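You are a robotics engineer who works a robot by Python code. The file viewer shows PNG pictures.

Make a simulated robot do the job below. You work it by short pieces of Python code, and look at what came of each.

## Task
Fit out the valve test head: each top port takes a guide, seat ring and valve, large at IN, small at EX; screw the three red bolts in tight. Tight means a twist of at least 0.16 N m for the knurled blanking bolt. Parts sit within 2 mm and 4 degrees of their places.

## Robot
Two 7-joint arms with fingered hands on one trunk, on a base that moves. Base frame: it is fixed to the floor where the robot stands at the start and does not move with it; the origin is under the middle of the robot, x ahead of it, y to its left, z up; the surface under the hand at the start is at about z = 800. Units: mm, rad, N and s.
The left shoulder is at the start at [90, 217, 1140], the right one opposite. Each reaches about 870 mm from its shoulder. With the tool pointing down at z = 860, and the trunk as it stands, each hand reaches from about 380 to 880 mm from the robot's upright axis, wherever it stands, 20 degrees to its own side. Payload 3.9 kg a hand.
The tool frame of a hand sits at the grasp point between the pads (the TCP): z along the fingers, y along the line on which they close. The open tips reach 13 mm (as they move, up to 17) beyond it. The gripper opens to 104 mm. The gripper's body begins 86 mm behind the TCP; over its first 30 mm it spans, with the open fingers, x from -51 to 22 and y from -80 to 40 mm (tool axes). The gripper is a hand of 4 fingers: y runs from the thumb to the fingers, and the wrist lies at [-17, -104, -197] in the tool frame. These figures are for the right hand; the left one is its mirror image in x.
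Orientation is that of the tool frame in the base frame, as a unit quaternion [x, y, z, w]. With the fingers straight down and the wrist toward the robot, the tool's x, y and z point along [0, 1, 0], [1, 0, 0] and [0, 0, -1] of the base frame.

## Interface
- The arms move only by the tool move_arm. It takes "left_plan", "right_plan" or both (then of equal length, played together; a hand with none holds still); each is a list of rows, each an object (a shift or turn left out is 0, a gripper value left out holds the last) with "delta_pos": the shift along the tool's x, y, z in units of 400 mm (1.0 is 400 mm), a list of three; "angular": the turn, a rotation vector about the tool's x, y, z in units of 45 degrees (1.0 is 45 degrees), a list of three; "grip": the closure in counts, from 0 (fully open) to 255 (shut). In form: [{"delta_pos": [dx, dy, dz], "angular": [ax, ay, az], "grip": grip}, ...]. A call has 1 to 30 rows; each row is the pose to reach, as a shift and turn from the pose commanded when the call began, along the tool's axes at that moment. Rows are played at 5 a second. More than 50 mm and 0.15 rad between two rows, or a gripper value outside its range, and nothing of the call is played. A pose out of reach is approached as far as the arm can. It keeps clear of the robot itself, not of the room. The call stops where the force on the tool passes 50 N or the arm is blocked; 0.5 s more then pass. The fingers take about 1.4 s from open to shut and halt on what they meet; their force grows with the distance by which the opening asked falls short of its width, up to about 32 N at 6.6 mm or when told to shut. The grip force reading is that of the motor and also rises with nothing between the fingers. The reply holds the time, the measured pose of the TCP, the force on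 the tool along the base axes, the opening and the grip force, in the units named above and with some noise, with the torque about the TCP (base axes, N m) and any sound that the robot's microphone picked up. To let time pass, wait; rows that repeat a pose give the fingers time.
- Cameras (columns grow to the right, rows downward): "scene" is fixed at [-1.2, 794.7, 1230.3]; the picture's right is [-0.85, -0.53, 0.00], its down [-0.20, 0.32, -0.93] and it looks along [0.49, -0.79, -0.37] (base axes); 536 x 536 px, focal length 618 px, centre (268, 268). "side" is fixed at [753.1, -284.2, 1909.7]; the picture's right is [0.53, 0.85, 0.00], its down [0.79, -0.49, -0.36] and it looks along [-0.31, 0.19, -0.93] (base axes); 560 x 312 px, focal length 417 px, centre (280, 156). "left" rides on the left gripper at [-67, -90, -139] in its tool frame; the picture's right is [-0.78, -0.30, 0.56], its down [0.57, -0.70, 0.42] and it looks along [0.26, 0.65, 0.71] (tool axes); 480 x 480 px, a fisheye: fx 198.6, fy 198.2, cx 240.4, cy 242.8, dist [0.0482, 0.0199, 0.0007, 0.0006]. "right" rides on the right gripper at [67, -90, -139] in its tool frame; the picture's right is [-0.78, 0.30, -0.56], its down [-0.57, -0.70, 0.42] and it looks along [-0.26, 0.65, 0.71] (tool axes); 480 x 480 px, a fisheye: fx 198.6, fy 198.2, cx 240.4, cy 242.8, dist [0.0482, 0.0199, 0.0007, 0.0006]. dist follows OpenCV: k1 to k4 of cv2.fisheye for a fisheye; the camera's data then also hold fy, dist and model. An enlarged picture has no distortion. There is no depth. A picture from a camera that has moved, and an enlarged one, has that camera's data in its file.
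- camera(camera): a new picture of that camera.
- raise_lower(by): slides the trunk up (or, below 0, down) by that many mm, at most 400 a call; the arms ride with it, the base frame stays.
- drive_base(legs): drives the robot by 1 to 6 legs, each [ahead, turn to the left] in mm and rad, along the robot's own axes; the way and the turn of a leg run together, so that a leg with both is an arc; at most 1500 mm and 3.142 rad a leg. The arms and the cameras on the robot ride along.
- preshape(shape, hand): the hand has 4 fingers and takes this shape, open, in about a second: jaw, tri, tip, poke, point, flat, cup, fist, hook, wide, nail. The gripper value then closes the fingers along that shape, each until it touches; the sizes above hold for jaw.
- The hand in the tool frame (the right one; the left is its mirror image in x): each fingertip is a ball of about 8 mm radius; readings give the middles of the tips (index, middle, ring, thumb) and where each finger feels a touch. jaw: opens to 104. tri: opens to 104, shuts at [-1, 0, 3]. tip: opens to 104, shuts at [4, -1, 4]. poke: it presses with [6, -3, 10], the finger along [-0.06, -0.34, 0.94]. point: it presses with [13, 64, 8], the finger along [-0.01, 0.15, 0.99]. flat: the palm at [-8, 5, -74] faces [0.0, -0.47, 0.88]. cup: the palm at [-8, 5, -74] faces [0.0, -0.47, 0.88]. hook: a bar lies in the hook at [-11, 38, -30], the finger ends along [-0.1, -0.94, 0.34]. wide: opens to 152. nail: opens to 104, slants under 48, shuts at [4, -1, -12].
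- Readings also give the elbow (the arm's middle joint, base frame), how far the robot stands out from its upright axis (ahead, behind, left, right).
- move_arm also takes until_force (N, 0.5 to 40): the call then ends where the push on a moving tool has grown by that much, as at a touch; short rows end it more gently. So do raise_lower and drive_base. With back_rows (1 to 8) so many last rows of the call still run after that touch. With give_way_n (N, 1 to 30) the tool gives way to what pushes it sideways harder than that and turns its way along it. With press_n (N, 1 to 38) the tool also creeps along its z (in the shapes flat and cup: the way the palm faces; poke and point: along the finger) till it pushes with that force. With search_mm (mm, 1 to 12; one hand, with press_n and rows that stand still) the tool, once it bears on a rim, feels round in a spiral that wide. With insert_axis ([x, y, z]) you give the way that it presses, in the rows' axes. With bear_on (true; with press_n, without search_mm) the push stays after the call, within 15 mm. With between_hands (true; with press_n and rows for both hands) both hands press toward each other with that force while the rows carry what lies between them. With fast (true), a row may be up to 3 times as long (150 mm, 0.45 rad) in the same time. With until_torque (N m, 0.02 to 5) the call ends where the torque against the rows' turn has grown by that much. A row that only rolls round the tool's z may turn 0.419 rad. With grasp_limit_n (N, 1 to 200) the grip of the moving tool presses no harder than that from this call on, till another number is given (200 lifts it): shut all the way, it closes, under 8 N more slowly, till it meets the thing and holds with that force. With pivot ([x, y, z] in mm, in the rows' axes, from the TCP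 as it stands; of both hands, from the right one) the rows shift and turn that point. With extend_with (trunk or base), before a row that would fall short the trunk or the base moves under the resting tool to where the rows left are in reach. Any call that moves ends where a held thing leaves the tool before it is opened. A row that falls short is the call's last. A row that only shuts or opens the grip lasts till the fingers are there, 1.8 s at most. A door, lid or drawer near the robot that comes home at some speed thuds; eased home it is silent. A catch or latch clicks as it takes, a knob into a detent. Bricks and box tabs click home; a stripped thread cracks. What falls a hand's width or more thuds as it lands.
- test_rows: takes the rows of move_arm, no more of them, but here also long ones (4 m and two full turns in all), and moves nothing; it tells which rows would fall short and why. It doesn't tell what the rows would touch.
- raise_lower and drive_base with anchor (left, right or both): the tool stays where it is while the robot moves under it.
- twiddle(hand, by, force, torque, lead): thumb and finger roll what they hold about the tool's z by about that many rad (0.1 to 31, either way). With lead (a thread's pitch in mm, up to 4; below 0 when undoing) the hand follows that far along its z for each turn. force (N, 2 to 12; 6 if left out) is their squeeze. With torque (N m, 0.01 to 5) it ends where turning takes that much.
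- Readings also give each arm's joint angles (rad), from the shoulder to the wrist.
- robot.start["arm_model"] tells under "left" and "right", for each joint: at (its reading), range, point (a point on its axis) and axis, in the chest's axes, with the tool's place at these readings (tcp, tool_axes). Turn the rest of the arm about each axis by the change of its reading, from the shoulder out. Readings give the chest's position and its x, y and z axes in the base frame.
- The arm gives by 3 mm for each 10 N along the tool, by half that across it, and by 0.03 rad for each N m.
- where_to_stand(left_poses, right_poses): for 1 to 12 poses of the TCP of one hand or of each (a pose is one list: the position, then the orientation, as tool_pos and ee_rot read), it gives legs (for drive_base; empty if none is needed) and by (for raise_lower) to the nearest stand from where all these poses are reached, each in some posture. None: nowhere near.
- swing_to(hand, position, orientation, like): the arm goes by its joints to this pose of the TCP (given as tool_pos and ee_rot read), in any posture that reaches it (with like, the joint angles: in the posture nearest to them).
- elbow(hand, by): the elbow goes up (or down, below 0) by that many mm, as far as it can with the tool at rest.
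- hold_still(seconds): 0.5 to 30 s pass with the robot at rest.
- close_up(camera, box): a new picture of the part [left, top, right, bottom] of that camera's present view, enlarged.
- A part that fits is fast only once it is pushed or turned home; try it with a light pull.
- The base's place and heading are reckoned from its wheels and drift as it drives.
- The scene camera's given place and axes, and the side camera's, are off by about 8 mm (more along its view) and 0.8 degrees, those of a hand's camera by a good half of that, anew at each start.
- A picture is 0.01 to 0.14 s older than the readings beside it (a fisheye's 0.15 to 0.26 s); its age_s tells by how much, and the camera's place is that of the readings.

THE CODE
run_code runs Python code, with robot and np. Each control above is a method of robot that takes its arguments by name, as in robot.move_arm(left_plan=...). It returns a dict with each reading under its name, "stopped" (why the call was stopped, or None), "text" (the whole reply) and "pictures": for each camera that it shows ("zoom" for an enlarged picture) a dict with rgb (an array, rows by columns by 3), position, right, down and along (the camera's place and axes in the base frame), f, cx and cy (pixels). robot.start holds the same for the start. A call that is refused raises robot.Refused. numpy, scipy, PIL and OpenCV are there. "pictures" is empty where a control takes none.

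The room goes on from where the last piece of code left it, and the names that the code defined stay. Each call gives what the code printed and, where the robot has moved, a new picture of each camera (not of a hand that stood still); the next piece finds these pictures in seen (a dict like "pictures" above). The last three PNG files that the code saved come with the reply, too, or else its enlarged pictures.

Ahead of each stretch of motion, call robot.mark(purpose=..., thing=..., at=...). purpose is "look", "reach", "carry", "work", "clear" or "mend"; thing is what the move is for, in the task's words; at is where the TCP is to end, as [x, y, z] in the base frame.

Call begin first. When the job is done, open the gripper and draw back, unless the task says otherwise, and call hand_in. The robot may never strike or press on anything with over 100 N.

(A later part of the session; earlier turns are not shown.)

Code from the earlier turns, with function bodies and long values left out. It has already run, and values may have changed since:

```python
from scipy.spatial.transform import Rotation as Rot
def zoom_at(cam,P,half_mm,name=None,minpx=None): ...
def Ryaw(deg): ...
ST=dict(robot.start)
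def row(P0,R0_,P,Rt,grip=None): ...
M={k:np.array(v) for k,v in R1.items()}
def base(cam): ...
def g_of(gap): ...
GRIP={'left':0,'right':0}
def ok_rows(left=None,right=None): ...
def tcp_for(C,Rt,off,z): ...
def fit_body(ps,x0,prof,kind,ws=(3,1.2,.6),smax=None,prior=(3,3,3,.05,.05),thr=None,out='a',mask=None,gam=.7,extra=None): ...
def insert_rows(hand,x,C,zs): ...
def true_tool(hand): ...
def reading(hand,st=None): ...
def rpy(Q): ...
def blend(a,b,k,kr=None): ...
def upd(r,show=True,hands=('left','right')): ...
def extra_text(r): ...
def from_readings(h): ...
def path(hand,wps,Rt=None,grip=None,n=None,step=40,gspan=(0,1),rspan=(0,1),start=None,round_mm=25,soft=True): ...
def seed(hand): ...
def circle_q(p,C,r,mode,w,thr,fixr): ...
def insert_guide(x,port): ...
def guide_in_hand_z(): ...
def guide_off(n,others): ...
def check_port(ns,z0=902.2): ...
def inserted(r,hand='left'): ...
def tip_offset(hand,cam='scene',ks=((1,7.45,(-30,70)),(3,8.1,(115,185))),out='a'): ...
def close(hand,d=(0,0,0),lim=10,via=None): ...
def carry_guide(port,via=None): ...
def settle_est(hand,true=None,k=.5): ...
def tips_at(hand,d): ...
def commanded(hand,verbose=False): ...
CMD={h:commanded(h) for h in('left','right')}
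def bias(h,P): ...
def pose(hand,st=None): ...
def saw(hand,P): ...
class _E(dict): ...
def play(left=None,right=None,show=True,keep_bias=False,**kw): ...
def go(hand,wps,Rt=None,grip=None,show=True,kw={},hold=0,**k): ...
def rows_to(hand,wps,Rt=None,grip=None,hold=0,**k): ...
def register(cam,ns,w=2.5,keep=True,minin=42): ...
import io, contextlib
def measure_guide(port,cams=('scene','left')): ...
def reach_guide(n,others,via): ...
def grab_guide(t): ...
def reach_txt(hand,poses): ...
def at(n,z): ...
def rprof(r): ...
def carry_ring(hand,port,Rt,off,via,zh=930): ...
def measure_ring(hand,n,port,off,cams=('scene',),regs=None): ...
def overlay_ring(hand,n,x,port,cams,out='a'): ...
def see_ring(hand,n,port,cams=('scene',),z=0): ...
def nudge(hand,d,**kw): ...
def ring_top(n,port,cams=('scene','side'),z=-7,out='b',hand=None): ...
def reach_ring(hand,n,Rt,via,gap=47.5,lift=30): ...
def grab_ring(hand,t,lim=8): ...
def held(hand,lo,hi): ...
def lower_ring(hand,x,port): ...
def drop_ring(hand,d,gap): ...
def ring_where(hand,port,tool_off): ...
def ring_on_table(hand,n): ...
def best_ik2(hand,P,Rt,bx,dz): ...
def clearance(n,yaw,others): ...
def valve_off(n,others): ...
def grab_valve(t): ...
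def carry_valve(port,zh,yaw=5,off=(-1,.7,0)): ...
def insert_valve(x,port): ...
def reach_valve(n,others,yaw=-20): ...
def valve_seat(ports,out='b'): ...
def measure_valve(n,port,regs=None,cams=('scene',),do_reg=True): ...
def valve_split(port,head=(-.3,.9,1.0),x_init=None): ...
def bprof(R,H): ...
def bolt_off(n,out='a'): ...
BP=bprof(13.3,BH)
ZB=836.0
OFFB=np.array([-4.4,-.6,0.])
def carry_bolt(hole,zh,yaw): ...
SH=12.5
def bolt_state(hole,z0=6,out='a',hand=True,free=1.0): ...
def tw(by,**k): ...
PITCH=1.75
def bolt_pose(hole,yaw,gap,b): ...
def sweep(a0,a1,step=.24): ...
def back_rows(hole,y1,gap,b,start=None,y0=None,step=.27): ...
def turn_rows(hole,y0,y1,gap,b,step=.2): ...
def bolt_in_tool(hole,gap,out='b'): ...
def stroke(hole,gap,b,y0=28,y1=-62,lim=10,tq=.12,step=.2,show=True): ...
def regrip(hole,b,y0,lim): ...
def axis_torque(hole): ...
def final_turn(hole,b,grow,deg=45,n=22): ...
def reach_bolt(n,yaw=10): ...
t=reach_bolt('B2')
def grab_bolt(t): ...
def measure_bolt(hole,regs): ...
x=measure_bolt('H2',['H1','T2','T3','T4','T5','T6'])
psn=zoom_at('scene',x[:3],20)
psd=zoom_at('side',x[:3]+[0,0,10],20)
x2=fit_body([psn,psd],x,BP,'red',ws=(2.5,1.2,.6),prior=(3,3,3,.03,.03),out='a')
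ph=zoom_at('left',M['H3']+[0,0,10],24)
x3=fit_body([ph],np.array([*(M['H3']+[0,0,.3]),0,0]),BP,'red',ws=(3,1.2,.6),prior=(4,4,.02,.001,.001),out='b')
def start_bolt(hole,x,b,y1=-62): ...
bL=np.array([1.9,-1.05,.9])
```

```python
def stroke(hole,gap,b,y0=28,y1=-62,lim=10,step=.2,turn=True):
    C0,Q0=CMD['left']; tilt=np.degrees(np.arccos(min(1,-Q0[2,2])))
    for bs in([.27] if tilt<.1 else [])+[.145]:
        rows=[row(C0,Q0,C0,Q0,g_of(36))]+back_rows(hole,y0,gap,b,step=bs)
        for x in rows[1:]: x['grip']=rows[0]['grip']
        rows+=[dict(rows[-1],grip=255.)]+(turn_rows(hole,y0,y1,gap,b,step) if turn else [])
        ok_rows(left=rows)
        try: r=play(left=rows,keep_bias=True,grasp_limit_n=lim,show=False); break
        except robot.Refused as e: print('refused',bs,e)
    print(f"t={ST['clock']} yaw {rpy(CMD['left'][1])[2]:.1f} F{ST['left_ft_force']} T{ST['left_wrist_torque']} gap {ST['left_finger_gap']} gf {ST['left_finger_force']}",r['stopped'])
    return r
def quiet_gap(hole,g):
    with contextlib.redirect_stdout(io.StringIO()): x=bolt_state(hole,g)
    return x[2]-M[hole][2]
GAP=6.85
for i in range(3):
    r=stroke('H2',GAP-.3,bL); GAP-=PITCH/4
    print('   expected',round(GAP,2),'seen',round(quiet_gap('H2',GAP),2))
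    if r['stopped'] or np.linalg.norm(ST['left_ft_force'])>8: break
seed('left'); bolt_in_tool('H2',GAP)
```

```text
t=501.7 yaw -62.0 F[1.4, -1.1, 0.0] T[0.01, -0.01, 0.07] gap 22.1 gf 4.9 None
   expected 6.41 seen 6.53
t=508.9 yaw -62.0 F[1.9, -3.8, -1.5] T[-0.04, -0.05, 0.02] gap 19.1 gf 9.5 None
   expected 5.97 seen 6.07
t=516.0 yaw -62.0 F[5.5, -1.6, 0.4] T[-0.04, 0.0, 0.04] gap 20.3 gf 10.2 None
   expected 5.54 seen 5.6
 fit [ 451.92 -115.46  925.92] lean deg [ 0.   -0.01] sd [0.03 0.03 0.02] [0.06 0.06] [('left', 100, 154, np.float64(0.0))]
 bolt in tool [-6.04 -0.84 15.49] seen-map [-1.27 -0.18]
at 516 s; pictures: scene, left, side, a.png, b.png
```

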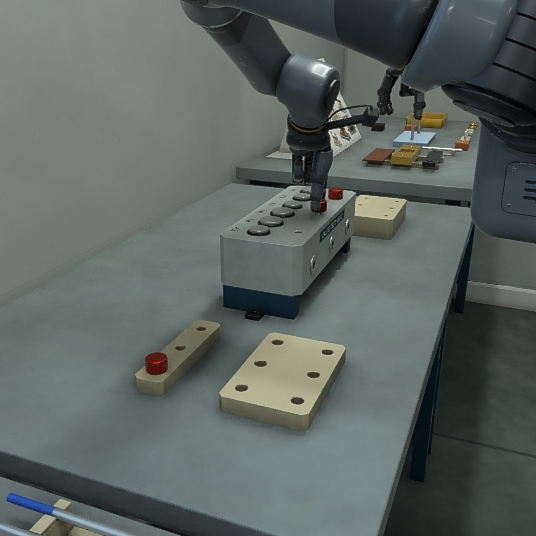

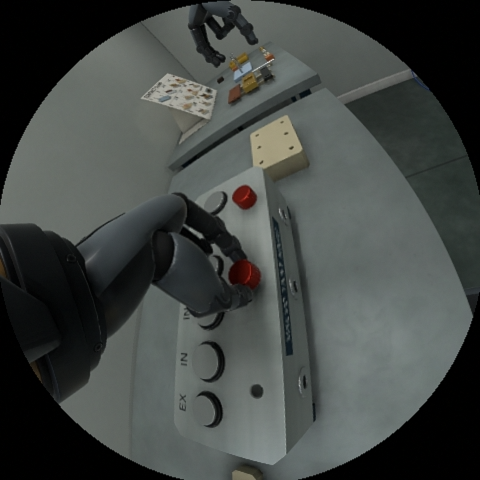

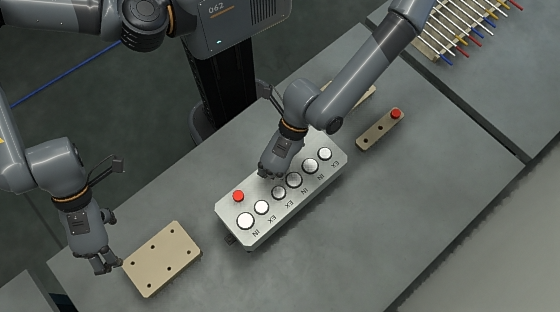

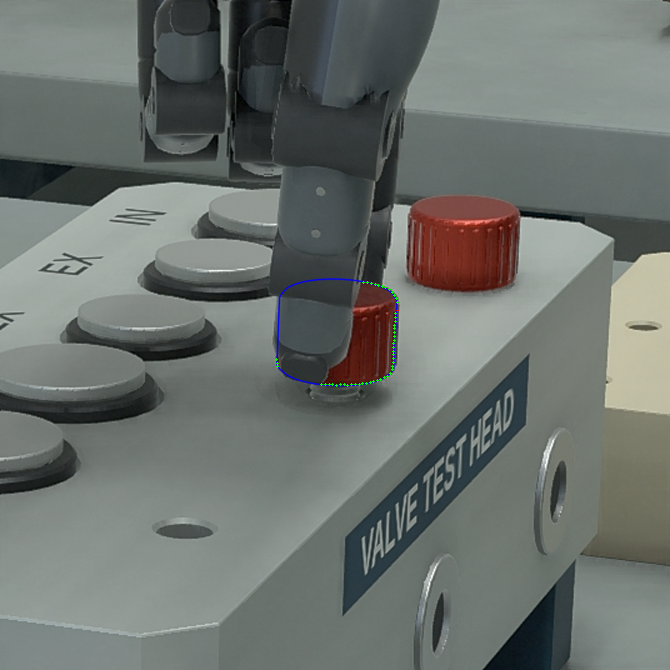

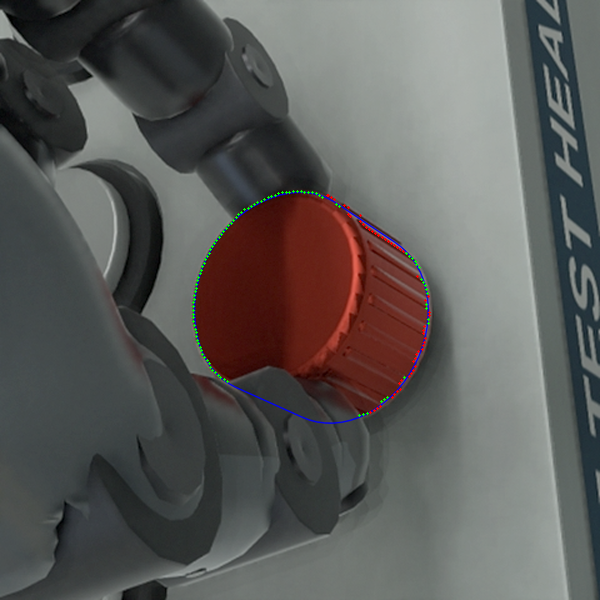

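```python
GAP=5.58
def run_down(hole,GAP,b,stop=.85,nmax=16):
    for i in range(nmax):
        if GAP<stop: break
        r=stroke(hole,GAP-.3,b); GAP-=PITCH/4
        g=quiet_gap(hole,GAP); print('   expected',round(GAP,2),'seen',round(g,2))
        if abs(g-GAP)>.45: print('mismatch'); return g
        GAP=.7*GAP+.3*g
        if r['stopped'] or np.linalg.norm(ST['left_ft_force'])>10: break
    return GAP
GAP=run_down('H2',GAP,bL); print(GAP)
```

```text
t=523.1 yaw -62.0 F[3.3, -4.6, 0.2] T[-0.03, -0.06, -0.02] gap 20.5 gf 9.2 None
   expected 5.14 seen 5.22
t=530.2 yaw -62.0 F[3.9, 0.4, 0.7] T[-0.02, -0.01, 0.05] gap 24.3 gf 9.8 None
   expected 4.73 seen 4.7
t=536.9 yaw -62.0 F[2.3, 1.9, -0.2] T[0.0, -0.01, 0.05] gap 23.5 gf 6.9 None
   expected 4.28 seen 4.31
t=543.2 yaw -62.0 F[5.5, -0.1, -0.2] T[-0.03, 0.01, 0.05] gap 22.7 gf 10.0 None
   expected 3.85 seen 3.81
t=550.9 yaw -62.0 F[4.1, 0.2, 0.0] T[0.0, -0.01, 0.0] gap 19.8 gf 10.2 None
   expected 3.4 seen 3.41
t=557.7 yaw -62.0 F[3.1, 1.0, -0.3] T[0.01, 0.03, 0.01] gap 24.4 gf 10.1 None
   expected 2.97 seen 2.96
t=564.1 yaw -62.0 F[3.9, -2.6, -0.1] T[-0.02, -0.04, 0.06] gap 20.6 gf 10.0 None
   expected 2.53 seen 2.55
t=571.1 yaw -62.0 F[2.7, -1.4, 1.6] T[-0.02, -0.01, -0.03] gap 21.9 gf 10.1 None
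   expected 2.1 seen 2.05
t=577.2 yaw -62.0 F[3.7, -0.5, 0.2] T[0.06, -0.04, 0.02] gap 20.7 gf 9.9 None
   expected 1.65 seen 1.62
t=583.7 yaw -62.0 F[4.2, -1.9, 0.0] T[-0.02, 0.0, 0.08] gap 20.9 gf 10.1 None
   expected 1.2 seen 1.22
t=591.0 yaw -62.0 F[2.7, 0.1, 1.9] T[-0.01, -0.02, 0.04] gap 23.4 gf 10.0 None
   expected 0.77 seen 0.74
0.7609372596557932
at 591 s; pictures: scene, left, side, a.png
```

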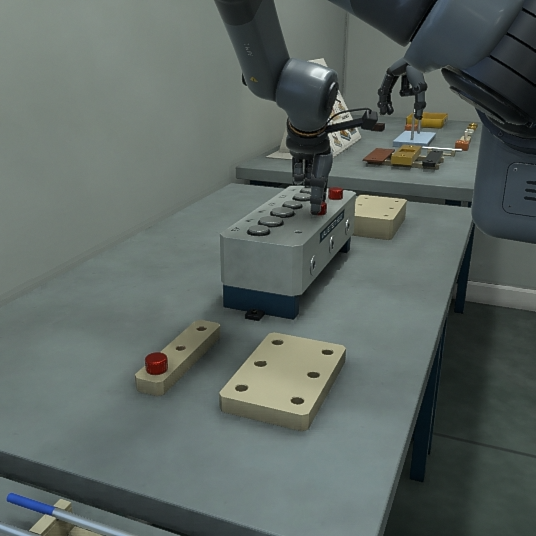

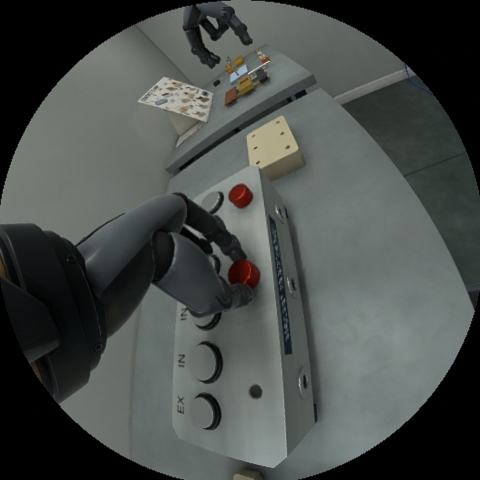

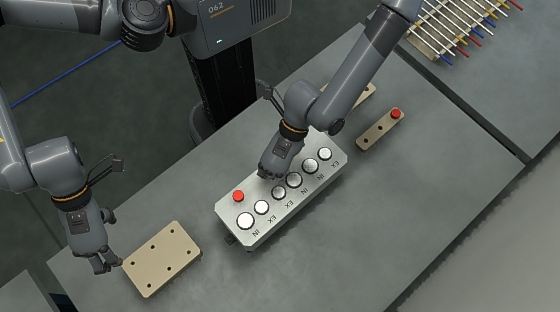

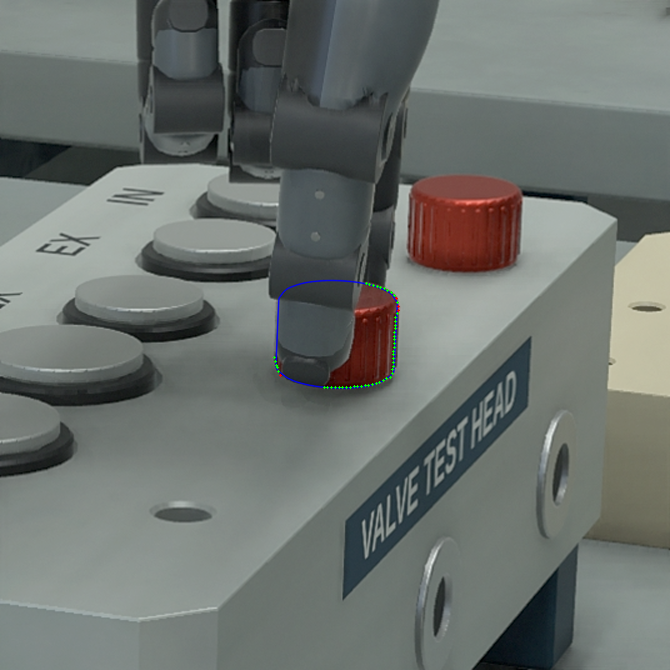

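```python
print(ST['left_joint angles'],ST['left_elbow'])
r=stroke('H2',.3,bL,lim=22,turn=False); t0=axis_torque('H2'); print('axis torque',t0,ST['left_fingertips'],ST.get('left_touch'))
r=final_turn('H2',bL,float(np.clip(.24-t0,.12,.23)),deg=90,n=24)
print([l for l in r['text'].split('\n') if 'sound' in l or 'hear' in l]); print(quiet_gap('H2',.3))
```

```text
[2.03, 0.682, -2.0, 1.829, -1.403, 0.333, -2.726] [366.5, 259.8, 1332.6]
t=595.5 yaw 28.0 F[2.1, -1.2, 0.0] T[-0.02, -0.04, 0.05] gap 17.2 gf 22.7 None
axis torque 0.04201730541404339 [[-8.3, 16.9, 4.8], [11.1, -3.4, -50.5], [30.1, -7.8, -59.6], [1.2, -17.9, 2.9]] [[-6.5, 12.8, 5.0], None, None, [1.0, -12.6, 3.3]]
t=600.8 stop=None
 left: read [ 459.1 -112.6  935.4] [  0.03   0.11 -61.87] est [ 457.66 -113.36  936.47] [  0.   0. -62.] F[4.7, 1.3, 0.3] T[0.01, -0.06, 0.12] gap 16.6 gf 21.6
turned 90.0 axis torque 0.117 [[-7.7, 17.5, 4.9], [11.4, -1.7, -56.7], [30.0, -5.2, -65.6], [-0.8, -18.8, 2.5]] [[-8.2, 13.3, 4.7], None, None, [-3.5, -12.3, 2.7]]
[]
0.28725488018847045
at 601 s; pictures: scene, left, side, a.png
```

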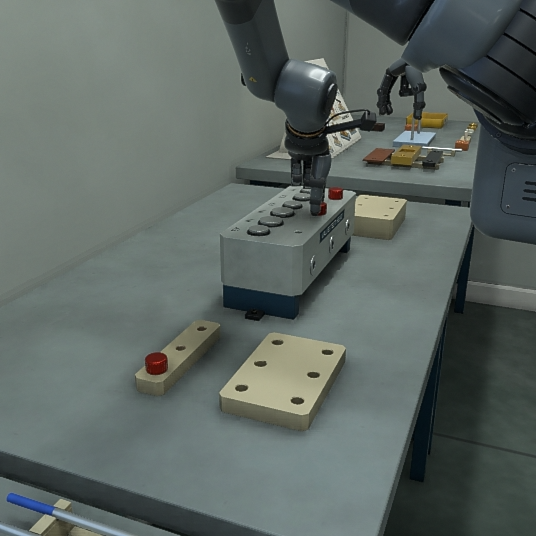

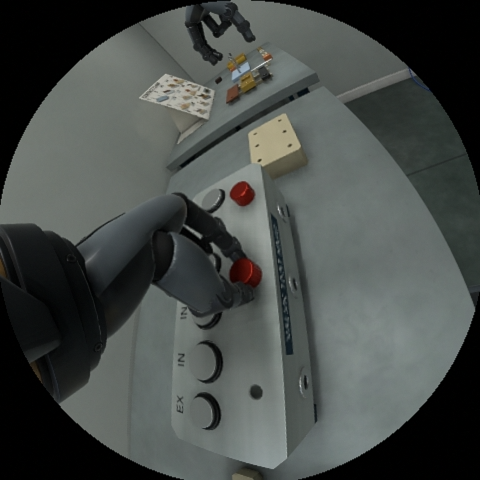

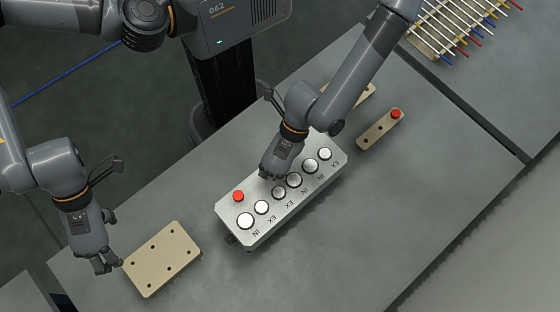

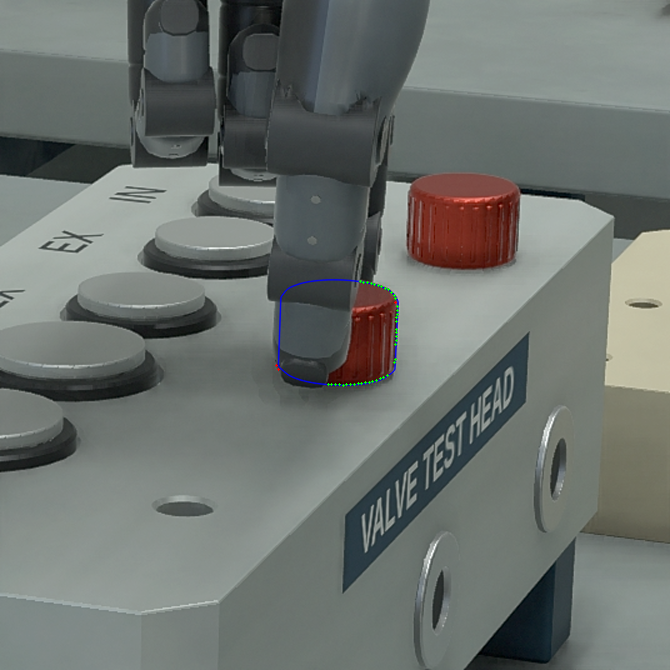

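```python
r=stroke('H2',0,bL,y0=-12,lim=22,turn=False); t0=axis_torque('H2'); print('axis torque',t0,ST['left_fingertips'],ST.get('left_touch'))
r=final_turn('H2',bL,float(np.clip(.25-t0,.12,.23)),deg=48,n=23)
print([l for l in r['text'].split('\n') if not l.startswith(('left_','right_','clock','trunk','robot','stands','chest'))]); print(quiet_gap('H2',.3))
```

```text
t=605.5 yaw -12.0 F[-0.3, 0.1, 0.1] T[-0.01, -0.06, 0.06] gap 23.6 gf 22.2 None
axis torque 0.061546568088454955 [[-8.0, 19.0, 4.0], [10.4, -3.7, -48.3], [30.2, -6.5, -55.2], [-0.4, -16.9, 2.4]] [[-8.5, 14.3, 4.1], None, None, [-0.9, -10.9, 2.6]]
  (commanded pose read back) [ 453.75 -111.09  935.55]
t=609.8 stop=stopped in row 9 (left hand): the torque grew by the amount asked; the commanded pose is now the measured one
 left: read [ 452.5 -111.   937. ] [  0.16   0.04 -27.74] est [ 455.95 -111.76  936.24] [  0.08   0.04 -27.97] F[-0.3, -0.8, 0.2] T[0.0, -0.01, 0.24] gap 21.0 gf 22.5
  >> ['stopped in row 9 (left hand): the torque grew by the amount asked; the commanded pose is now the measured one']
turned 16.0 axis torque 0.239 [[-8.0, 19.0, 4.0], [11.3, -1.9, -57.6], [30.5, -4.0, -64.4], [-0.8, -17.0, 2.4]] [[-7.9, 14.3, 4.7], None, None, [-1.0, -12.6, 3.3]]
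["left joints allow a turn about the tool's z of: [0.349, -0.873]", 'stopped in row 9 (left hand): the torque grew by the amount asked; the commanded pose is now the measured one']
0.2356233817070006
at 610 s; pictures: scene, left, side, a.png
```

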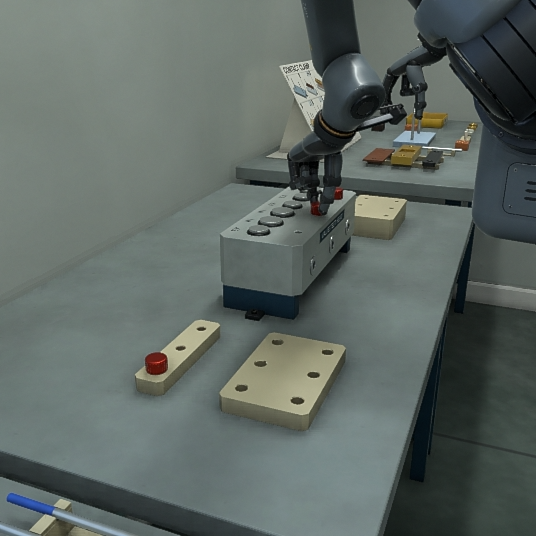

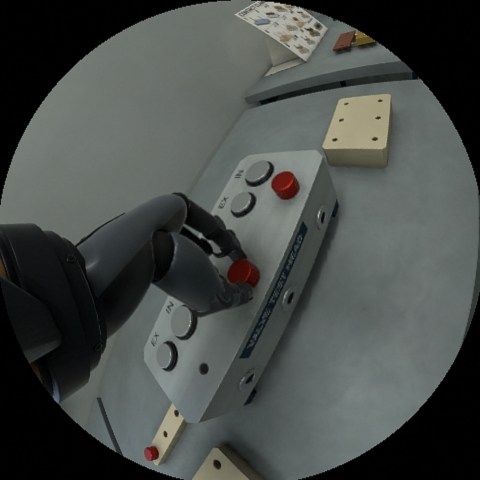

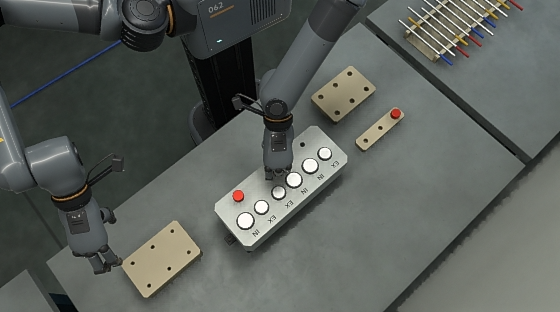

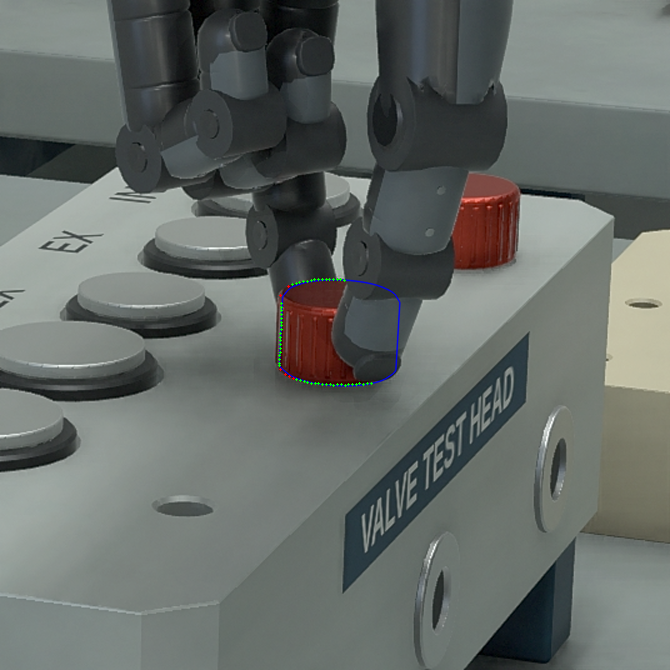

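```python
print(ST['left_joint angles'],ST['left_elbow'])
P,Q=pose('left'); Pb=tcp_for(M['B1'],Ryaw(10),OFFB,ZB)
pre=[(np.array([P[0],P[1],990.]),Q),(np.array([Pb[0],Pb[1],990.]),Ryaw(10)),(Pb,Ryaw(10)),(Pb+[0,0,150],Ryaw(10))]
for y0,y1 in((28,-62),(35,-55),(40,-50)):
    ps=pre+[(M['H1']+[0,0,65],Ryaw(y0)),(M['H1']+[0,0,20],Ryaw(y0)),(M['H1']+[0,0,20],Ryaw(y1)),(M['H1']+[0,0,20],Ryaw(y0)),(M['H1']+[0,0,20],Ryaw(y1))]
    print(y0,y1,reach_txt('left',ps))
```

```text
[2.327, 0.452, -2.065, 1.892, -1.789, 0.572, -1.511] [327.7, 174.4, 1389.5]
28 -62 every row is in reach
35 -55 every row is in reach
40 -50 every row is in reach
at 610 s; pictures: scene, side
```

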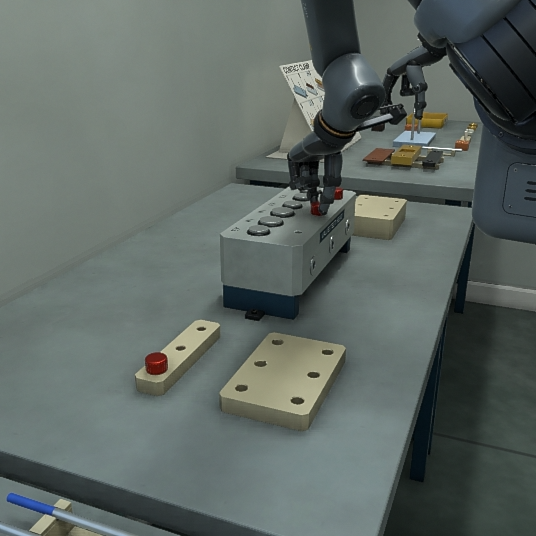

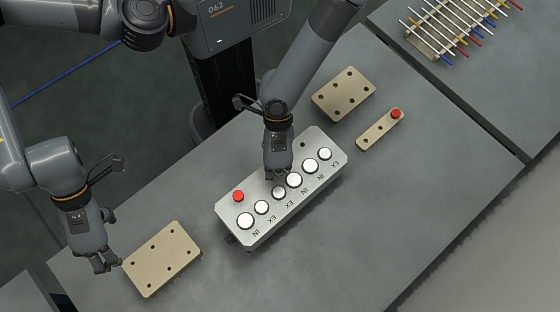

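```python
t=reach_bolt('B1')
xb=bolt_state('H2',0,out='c'); print(ST['left_joint angles'],ST['left_elbow'])
```

```text
t=615.7 stop=None
 left: read [464.2 298.5 859.9] [-0.25 -0.06  9.82] est [466.83 297.04 860.  ] [ 0.  0. 10.] F[-0.1, -0.1, -0.1] T[0.0, -0.01, 0.03] gap 41.4 gf 0.1
 fit [467.28 291.38 820.01] lean deg [-0.01  0.02] sd [0.02 0.02 0.02] [0.06 0.06] [('left', 111, 167, np.float64(0.07))]
 top in tool [-5.65 -0.53 21.99] seen-map [ 0.28 -1.22  0.01]
  tip 0 right,down [-0.5  0.7] 0.35
  tip 3 right,down [-0.95  1.15] 0.35
[-0.73  0.93]
 fit [ 453.2  -115.26  920.6 ] lean deg [ 0.16 -0.1 ] sd [0.1  0.14 0.05] [0.29 0.22] [('scene', 71, 76, np.float64(0.02))]
 gap under the head 0.22 off [0.01 0.02] | TCP est over the top -60.4
[1.717, 1.754, -2.14, 2.258, -2.375, 0.749, -1.717] [171.7, 489.9, 1273.0]
at 616 s; pictures: scene, left, side, a.png, b.png, c.png
```

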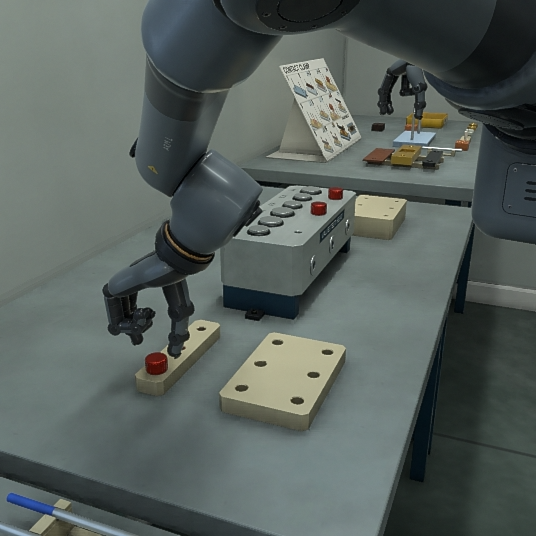

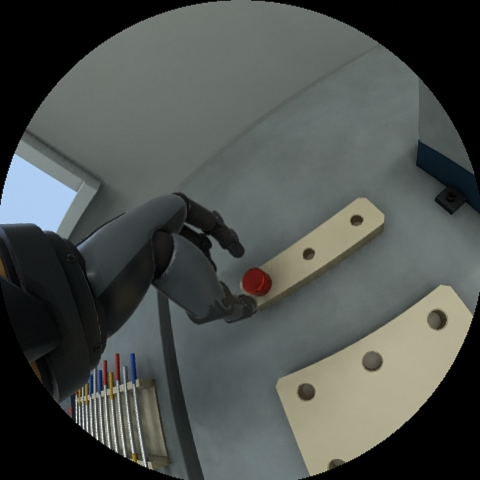

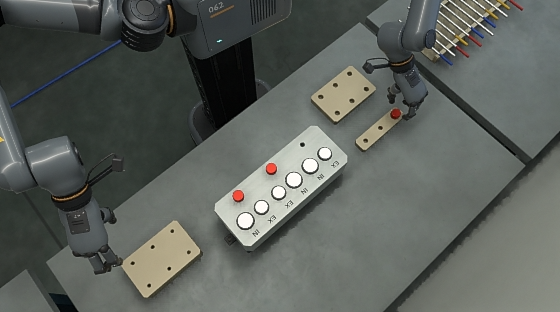

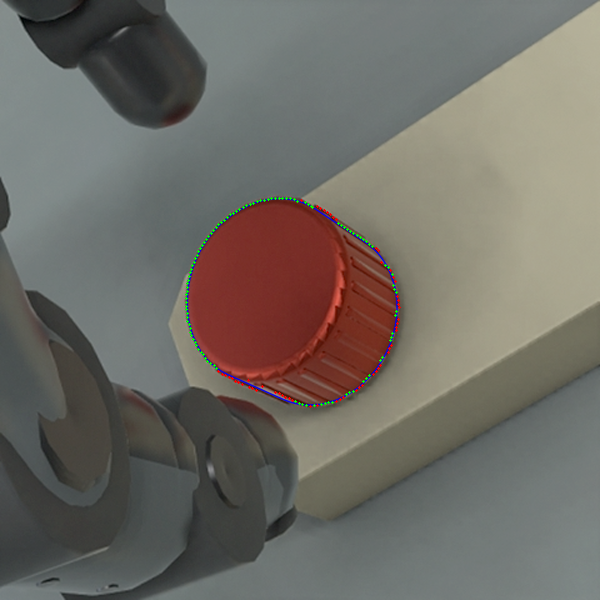

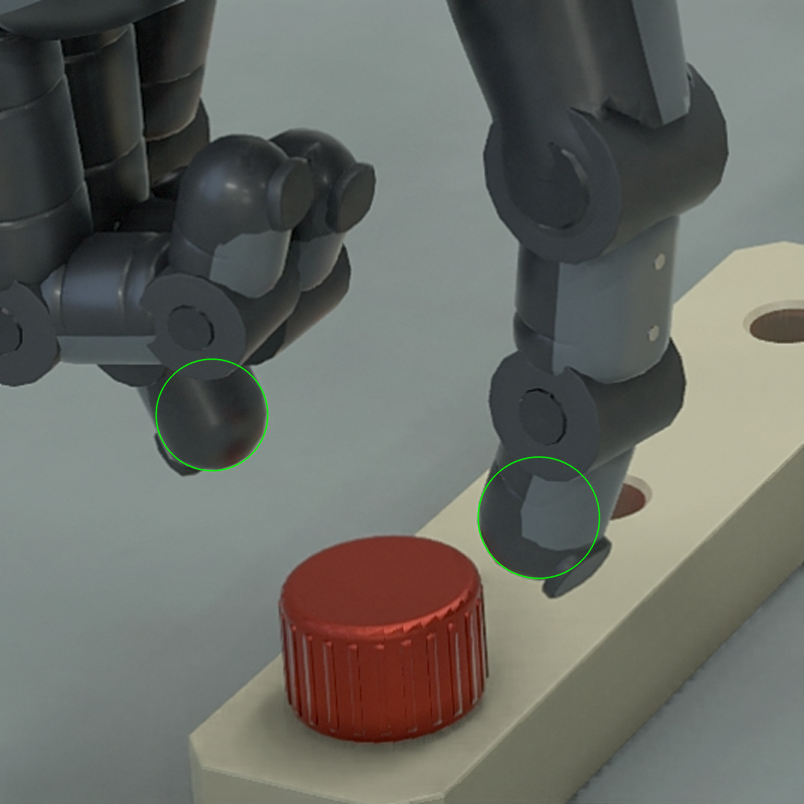

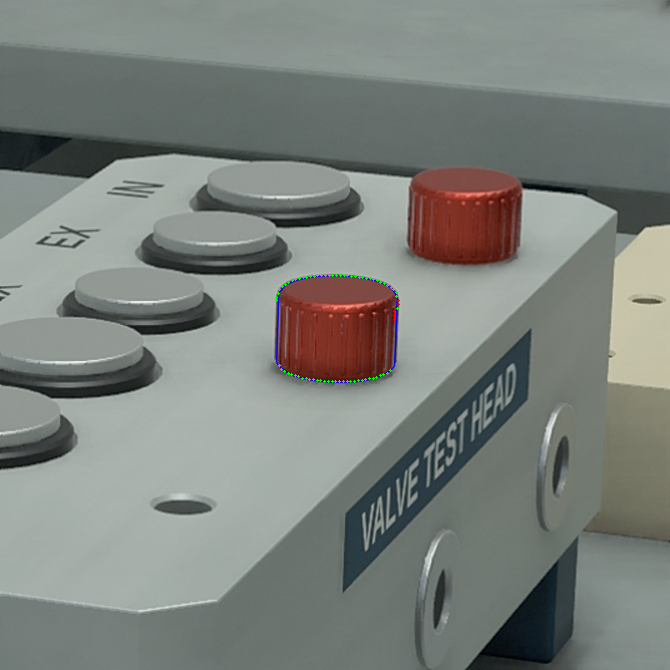

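```python
t[0]=-4.8
grab_bolt(t); assert held('left',17,27)
r=carry_bolt('H1',958,32)
x=measure_bolt('H1',[])
base('side'); psn=zoom_at('scene',x[:3],20); psd=zoom_at('side',x[:3]+[0,0,10],20)
x2=fit_body([psn,psd],x,BP,'red',ws=(2.5,1.2,.6),prior=(3,3,3,.03,.03),out='b')
print('fixed cams: head bottom - hole',x2[:3]-M['H1']); print(ST['left_joint angles'],ST['left_elbow'],CMD['left'][0])
```

```text
t=617.7 stop=None
 left: read [465.8 298.4 835.8] [-0.25 -0.06  9.82] est [466.96 296.65 836.  ] [ 0.  0. 10.] F[-0.1, -0.4, 0.4] T[-0.02, -0.02, 0.02] gap 24.7 gf 9.4
[[-7.6, 17.3, 3.9], [11.0, -3.4, -47.9], [28.7, -6.8, -56.2], [0.7, -20.4, 2.2]] [[-7.8, 11.7, 4.6], None, None, [-0.3, -14.0, 2.1]]
t=621.7 stop=None
 left: read [431.9  -5.8 958.1] [-0.16  0.04 31.85] est [433.59  -7.43 958.  ] [ 0.  0. 32.] F[0.3, 0.4, -0.4] T[-0.02, 0.02, -0.01] gap 24.0 gf 9.8
  [[-7.6, 17.3, 3.9], [11.0, -1.7, -57.8], [30.3, -3.9, -65.1], [-0.5, -20.5, 1.6]] [[-7.7, 11.8, 4.2], None, None, [-1.2, -14.1, 2.1]]
 reg left [] rms None true [433.59  -7.43 958.  ] [-0.  0. 32.] true-est [ 0. -0.  0.] true-cmd [ 2.13 -0.76  0.77] true-camread [ 1.4  -1.08 -0.45]
 fit [435.3  -12.6  942.61] lean deg [0.1  0.37] sd [0.04 0.03 0.02] [0.21 0.19] [('scene', 103, 103, np.float64(0.02)), ('left', 107, 146, np.float64(0.02))]
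head bottom - hole [-0.12 -1.12 22.22] in tool [-5.29 -1.29 15.4 ]
 fit [434.92 -11.67 942.92] lean deg [-0.36  0.06] sd [0.04 0.05 0.02] [0.22 0.18] [('scene', 100, 100, np.float64(0.02)), ('side', 63, 63, np.float64(-0.01))]
fixed cams: head bottom - hole [-0.5  -0.2  22.54]
[1.972, 0.639, -1.709, 2.0, -1.759, 1.525, -0.838] [369.8, 245.2, 1323.6] [431.46  -6.67 957.23]
at 622 s; pictures: scene, left, side, a.png, b.png
```

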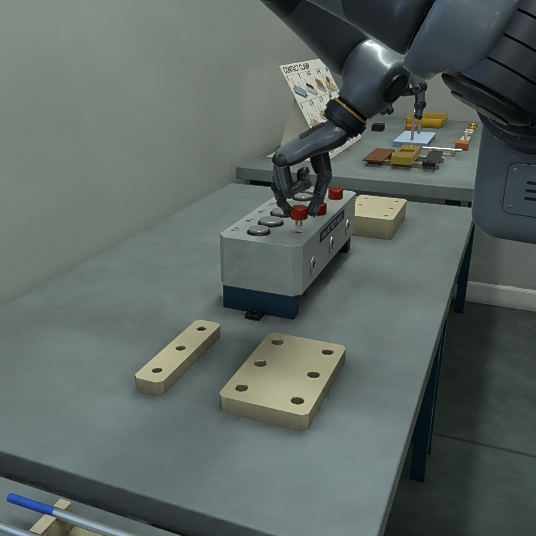

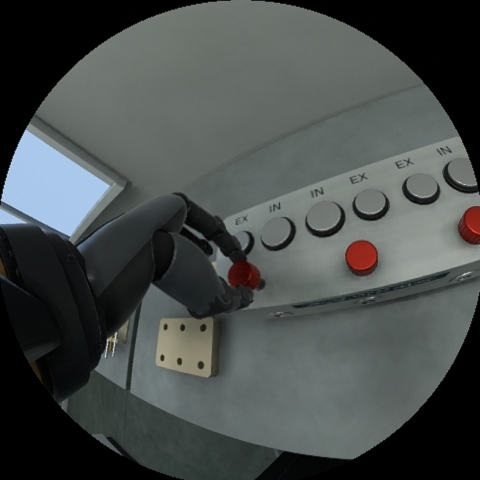

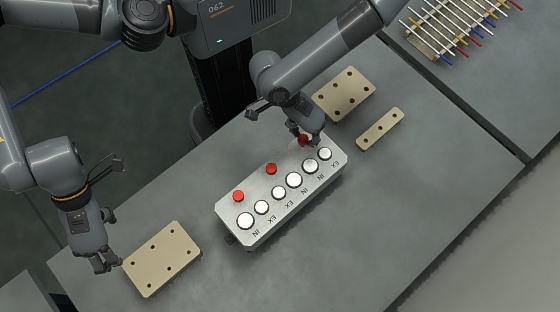

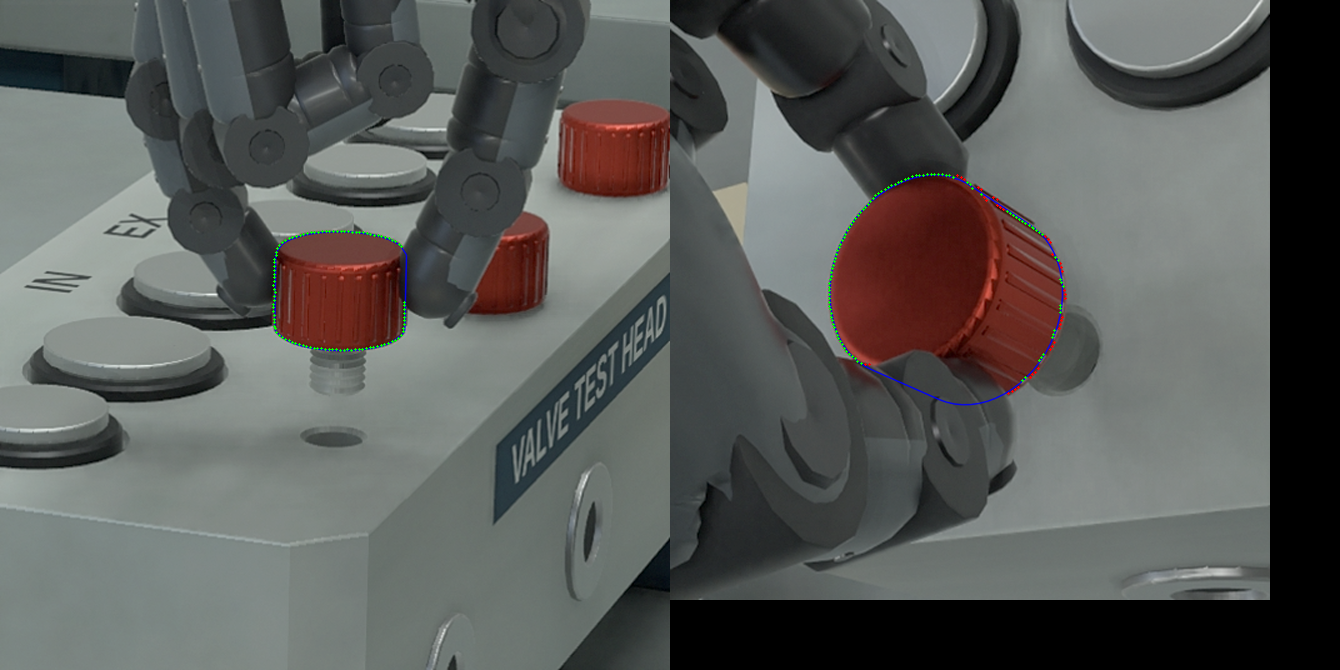

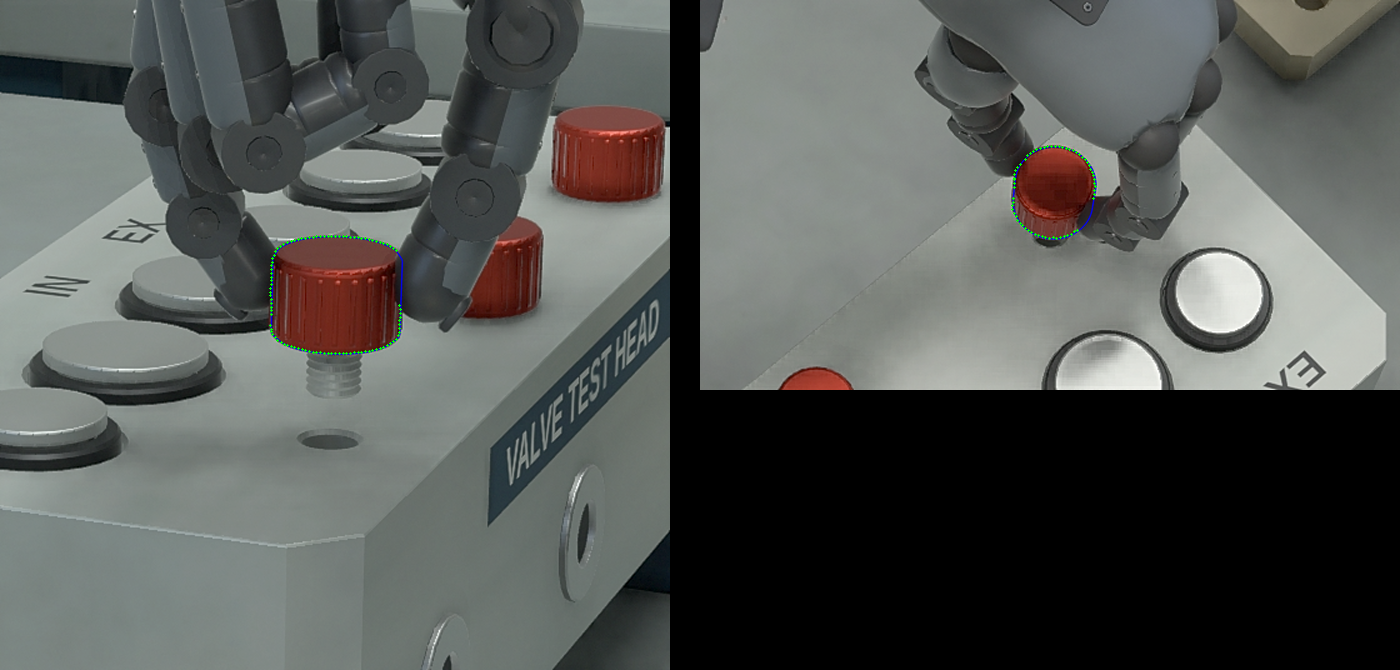

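```python
bL=np.array([1.6,-.35,1.3])
r=start_bolt('H1',x2,bL,y1=-58)
xb=bolt_state('H1',7); seed('left'); bolt_in_tool('H1',6.9); print(ST['left_joint angles'])
```

```text
t=623.2 stop=None
 left: read [432.7  -7.  943.3] [-0.16  0.04 31.69] est [434.16  -7.23 943.01] [ 0.14  0.17 32.  ] F[0.4, -1.1, 1.7] T[-0.02, 0.01, -0.04] gap 24.0 gf 10.3
  (commanded pose read back) [439.06  -9.21 941.37]
t=626.5 stop=None
 left: read [440.4  -9.  943.4] [  0.11  -0.03 -58.06] est [441.21  -9.94 942.12] [  0.16   0.15 -58.01] F[2.0, -1.7, 2.7] T[-0.05, 0.01, 0.05] gap 22.2 gf 9.6
[[-8.1, 17.8, 4.2], [11.0, -2.3, -57.1], [30.3, -3.9, -65.1], [-0.3, -19.4, 2.2]] [[-8.1, 13.2, 4.0], None, None, [-2.4, -14.4, 2.2]]
 fit [435.67 -11.31 927.33] lean deg [-0.31  0.99] sd [0.1  0.14 0.09] [0.49 0.39] [('scene', 40, 48, np.float64(0.07))]
 gap under the head 6.95 off [0.25 0.16] | TCP est over the top 21.7
 fit [435.16 -11.94 927.29] lean deg [0.01 0.  ] sd [0.03 0.02 0.02] [0.06 0.06] [('left', 114, 151, np.float64(0.01))]
 bolt in tool [-6.23 -1.47 14.82] seen-map [-0.26 -0.47]
[1.902, 1.087, -1.936, 2.103, -1.621, 0.445, -2.709]
at 627 s; pictures: scene, left, side, a.png, b.png
```

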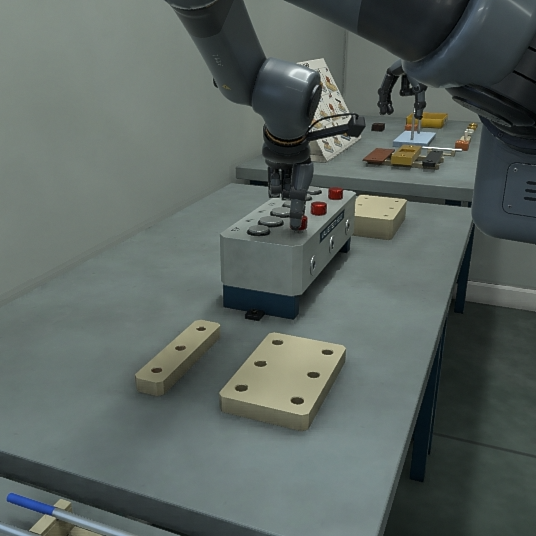

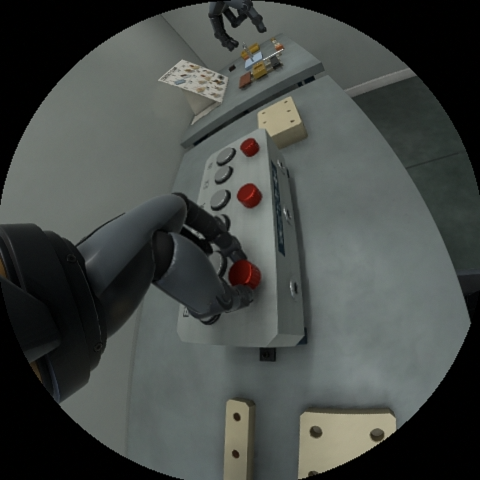

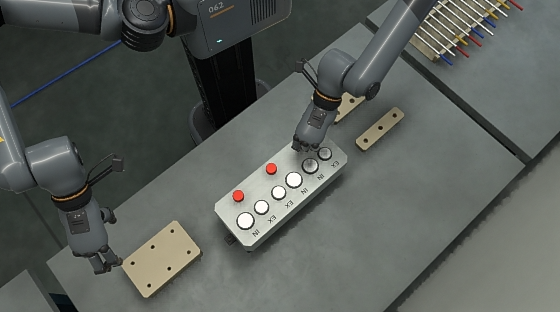

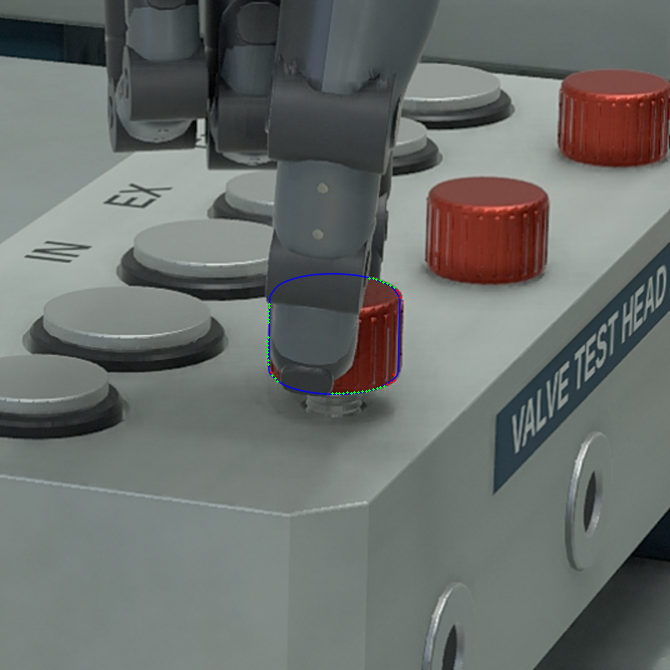

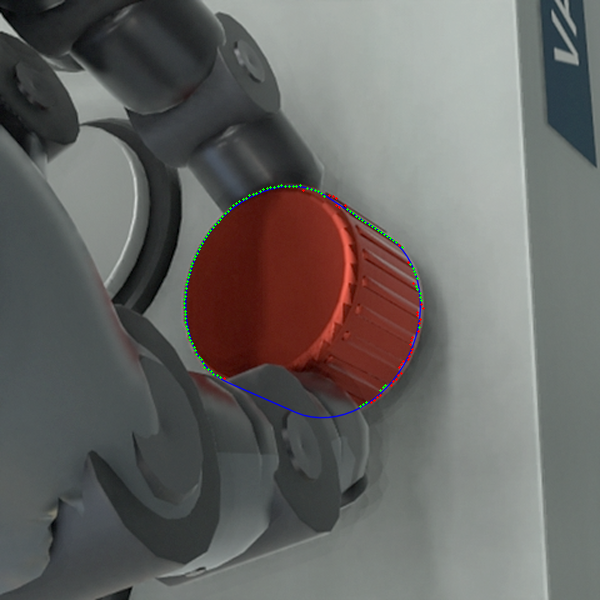

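```python
def run_down(hole,GAP,b,y0,y1,stop=.75,nmax=16):
    for i in range(nmax):
        if GAP<stop: break
        r=stroke(hole,GAP-.3,b,y0,y1); GAP-=PITCH*(y0-y1)/360
        g=quiet_gap(hole,GAP); print('   expected',round(GAP,2),'seen',round(g,2))
        if abs(g-GAP)>.45: print('mismatch'); return g
        GAP=.7*GAP+.3*g
        if r['stopped'] or np.linalg.norm(ST['left_ft_force'])>10: break
    return GAP
GAP=run_down('H1',6.92,bL,36,-58); print(GAP,ST['left_joint angles'],ST['left_elbow'])
```

```text
t=633.9 yaw -58.0 F[1.8, -2.1, -1.2] T[-0.05, -0.06, 0.02] gap 18.8 gf 9.9 None
   expected 6.46 seen 6.48
t=640.2 yaw -58.0 F[-0.9, -2.4, -0.3] T[-0.02, -0.01, 0.03] gap 20.9 gf 10.1 None
   expected 6.01 seen 6.06
t=647.2 yaw -58.0 F[2.0, -1.6, 1.0] T[0.0, -0.06, 0.07] gap 21.6 gf 9.8 None
   expected 5.57 seen 5.61
t=654.0 yaw -58.0 F[1.3, -2.6, 0.1] T[-0.04, -0.02, 0.05] gap 23.4 gf 10.0 None
   expected 5.12 seen 5.03
t=660.8 yaw -58.0 F[2.5, -2.9, -0.3] T[-0.02, -0.03, 0.03] gap 21.1 gf 10.5 None
   expected 4.64 seen 4.7
t=668.0 yaw -58.0 F[1.2, -0.5, 0.2] T[-0.02, -0.03, 0.02] gap 24.1 gf 10.2 None
   expected 4.2 seen 4.25
t=674.7 yaw -58.0 F[3.3, 1.1, 0.8] T[-0.03, -0.07, 0.0] gap 20.3 gf 10.3 None
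   expected 3.76 seen 3.71
t=681.4 yaw -58.0 F[2.7, -1.3, -0.1] T[0.03, -0.03, 0.04] gap 22.6 gf 10.4 None
   expected 3.28 seen 3.28
t=688.3 yaw -58.0 F[3.5, 0.1, 1.1] T[0.01, -0.03, 0.0] gap 20.0 gf 9.3 None
   expected 2.83 seen 2.83
t=695.2 yaw -58.0 F[0.2, 1.4, -0.2] T[-0.04, 0.0, 0.01] gap 21.8 gf 10.0 None
   expected 2.37 seen 2.43
t=702.1 yaw -58.0 F[3.3, 0.2, -0.9] T[-0.02, 0.0, 0.02] gap 22.3 gf 10.0 None
   expected 1.93 seen 1.91
t=708.8 yaw -58.0 F[2.3, 1.6, -0.1] T[0.01, -0.04, 0.05] gap 20.7 gf 10.2 None
   expected 1.47 seen 1.49
t=715.8 yaw -58.0 F[3.1, -0.3, -0.2] T[-0.03, -0.03, 0.0] gap 21.2 gf 9.7 None
   expected 1.02 seen 1.01
t=722.8 yaw -58.0 F[3.7, 0.2, -0.4] T[-0.05, -0.01, 0.04] gap 22.5 gf 9.9 None
   expected 0.56 seen 0.55
0.556641617257013 [2.107, 0.986, -2.169, 2.096, -1.552, 0.269, -2.667] [321.4, 340.6, 1355.6]
at 723 s; pictures: scene, left, side, a.png
```

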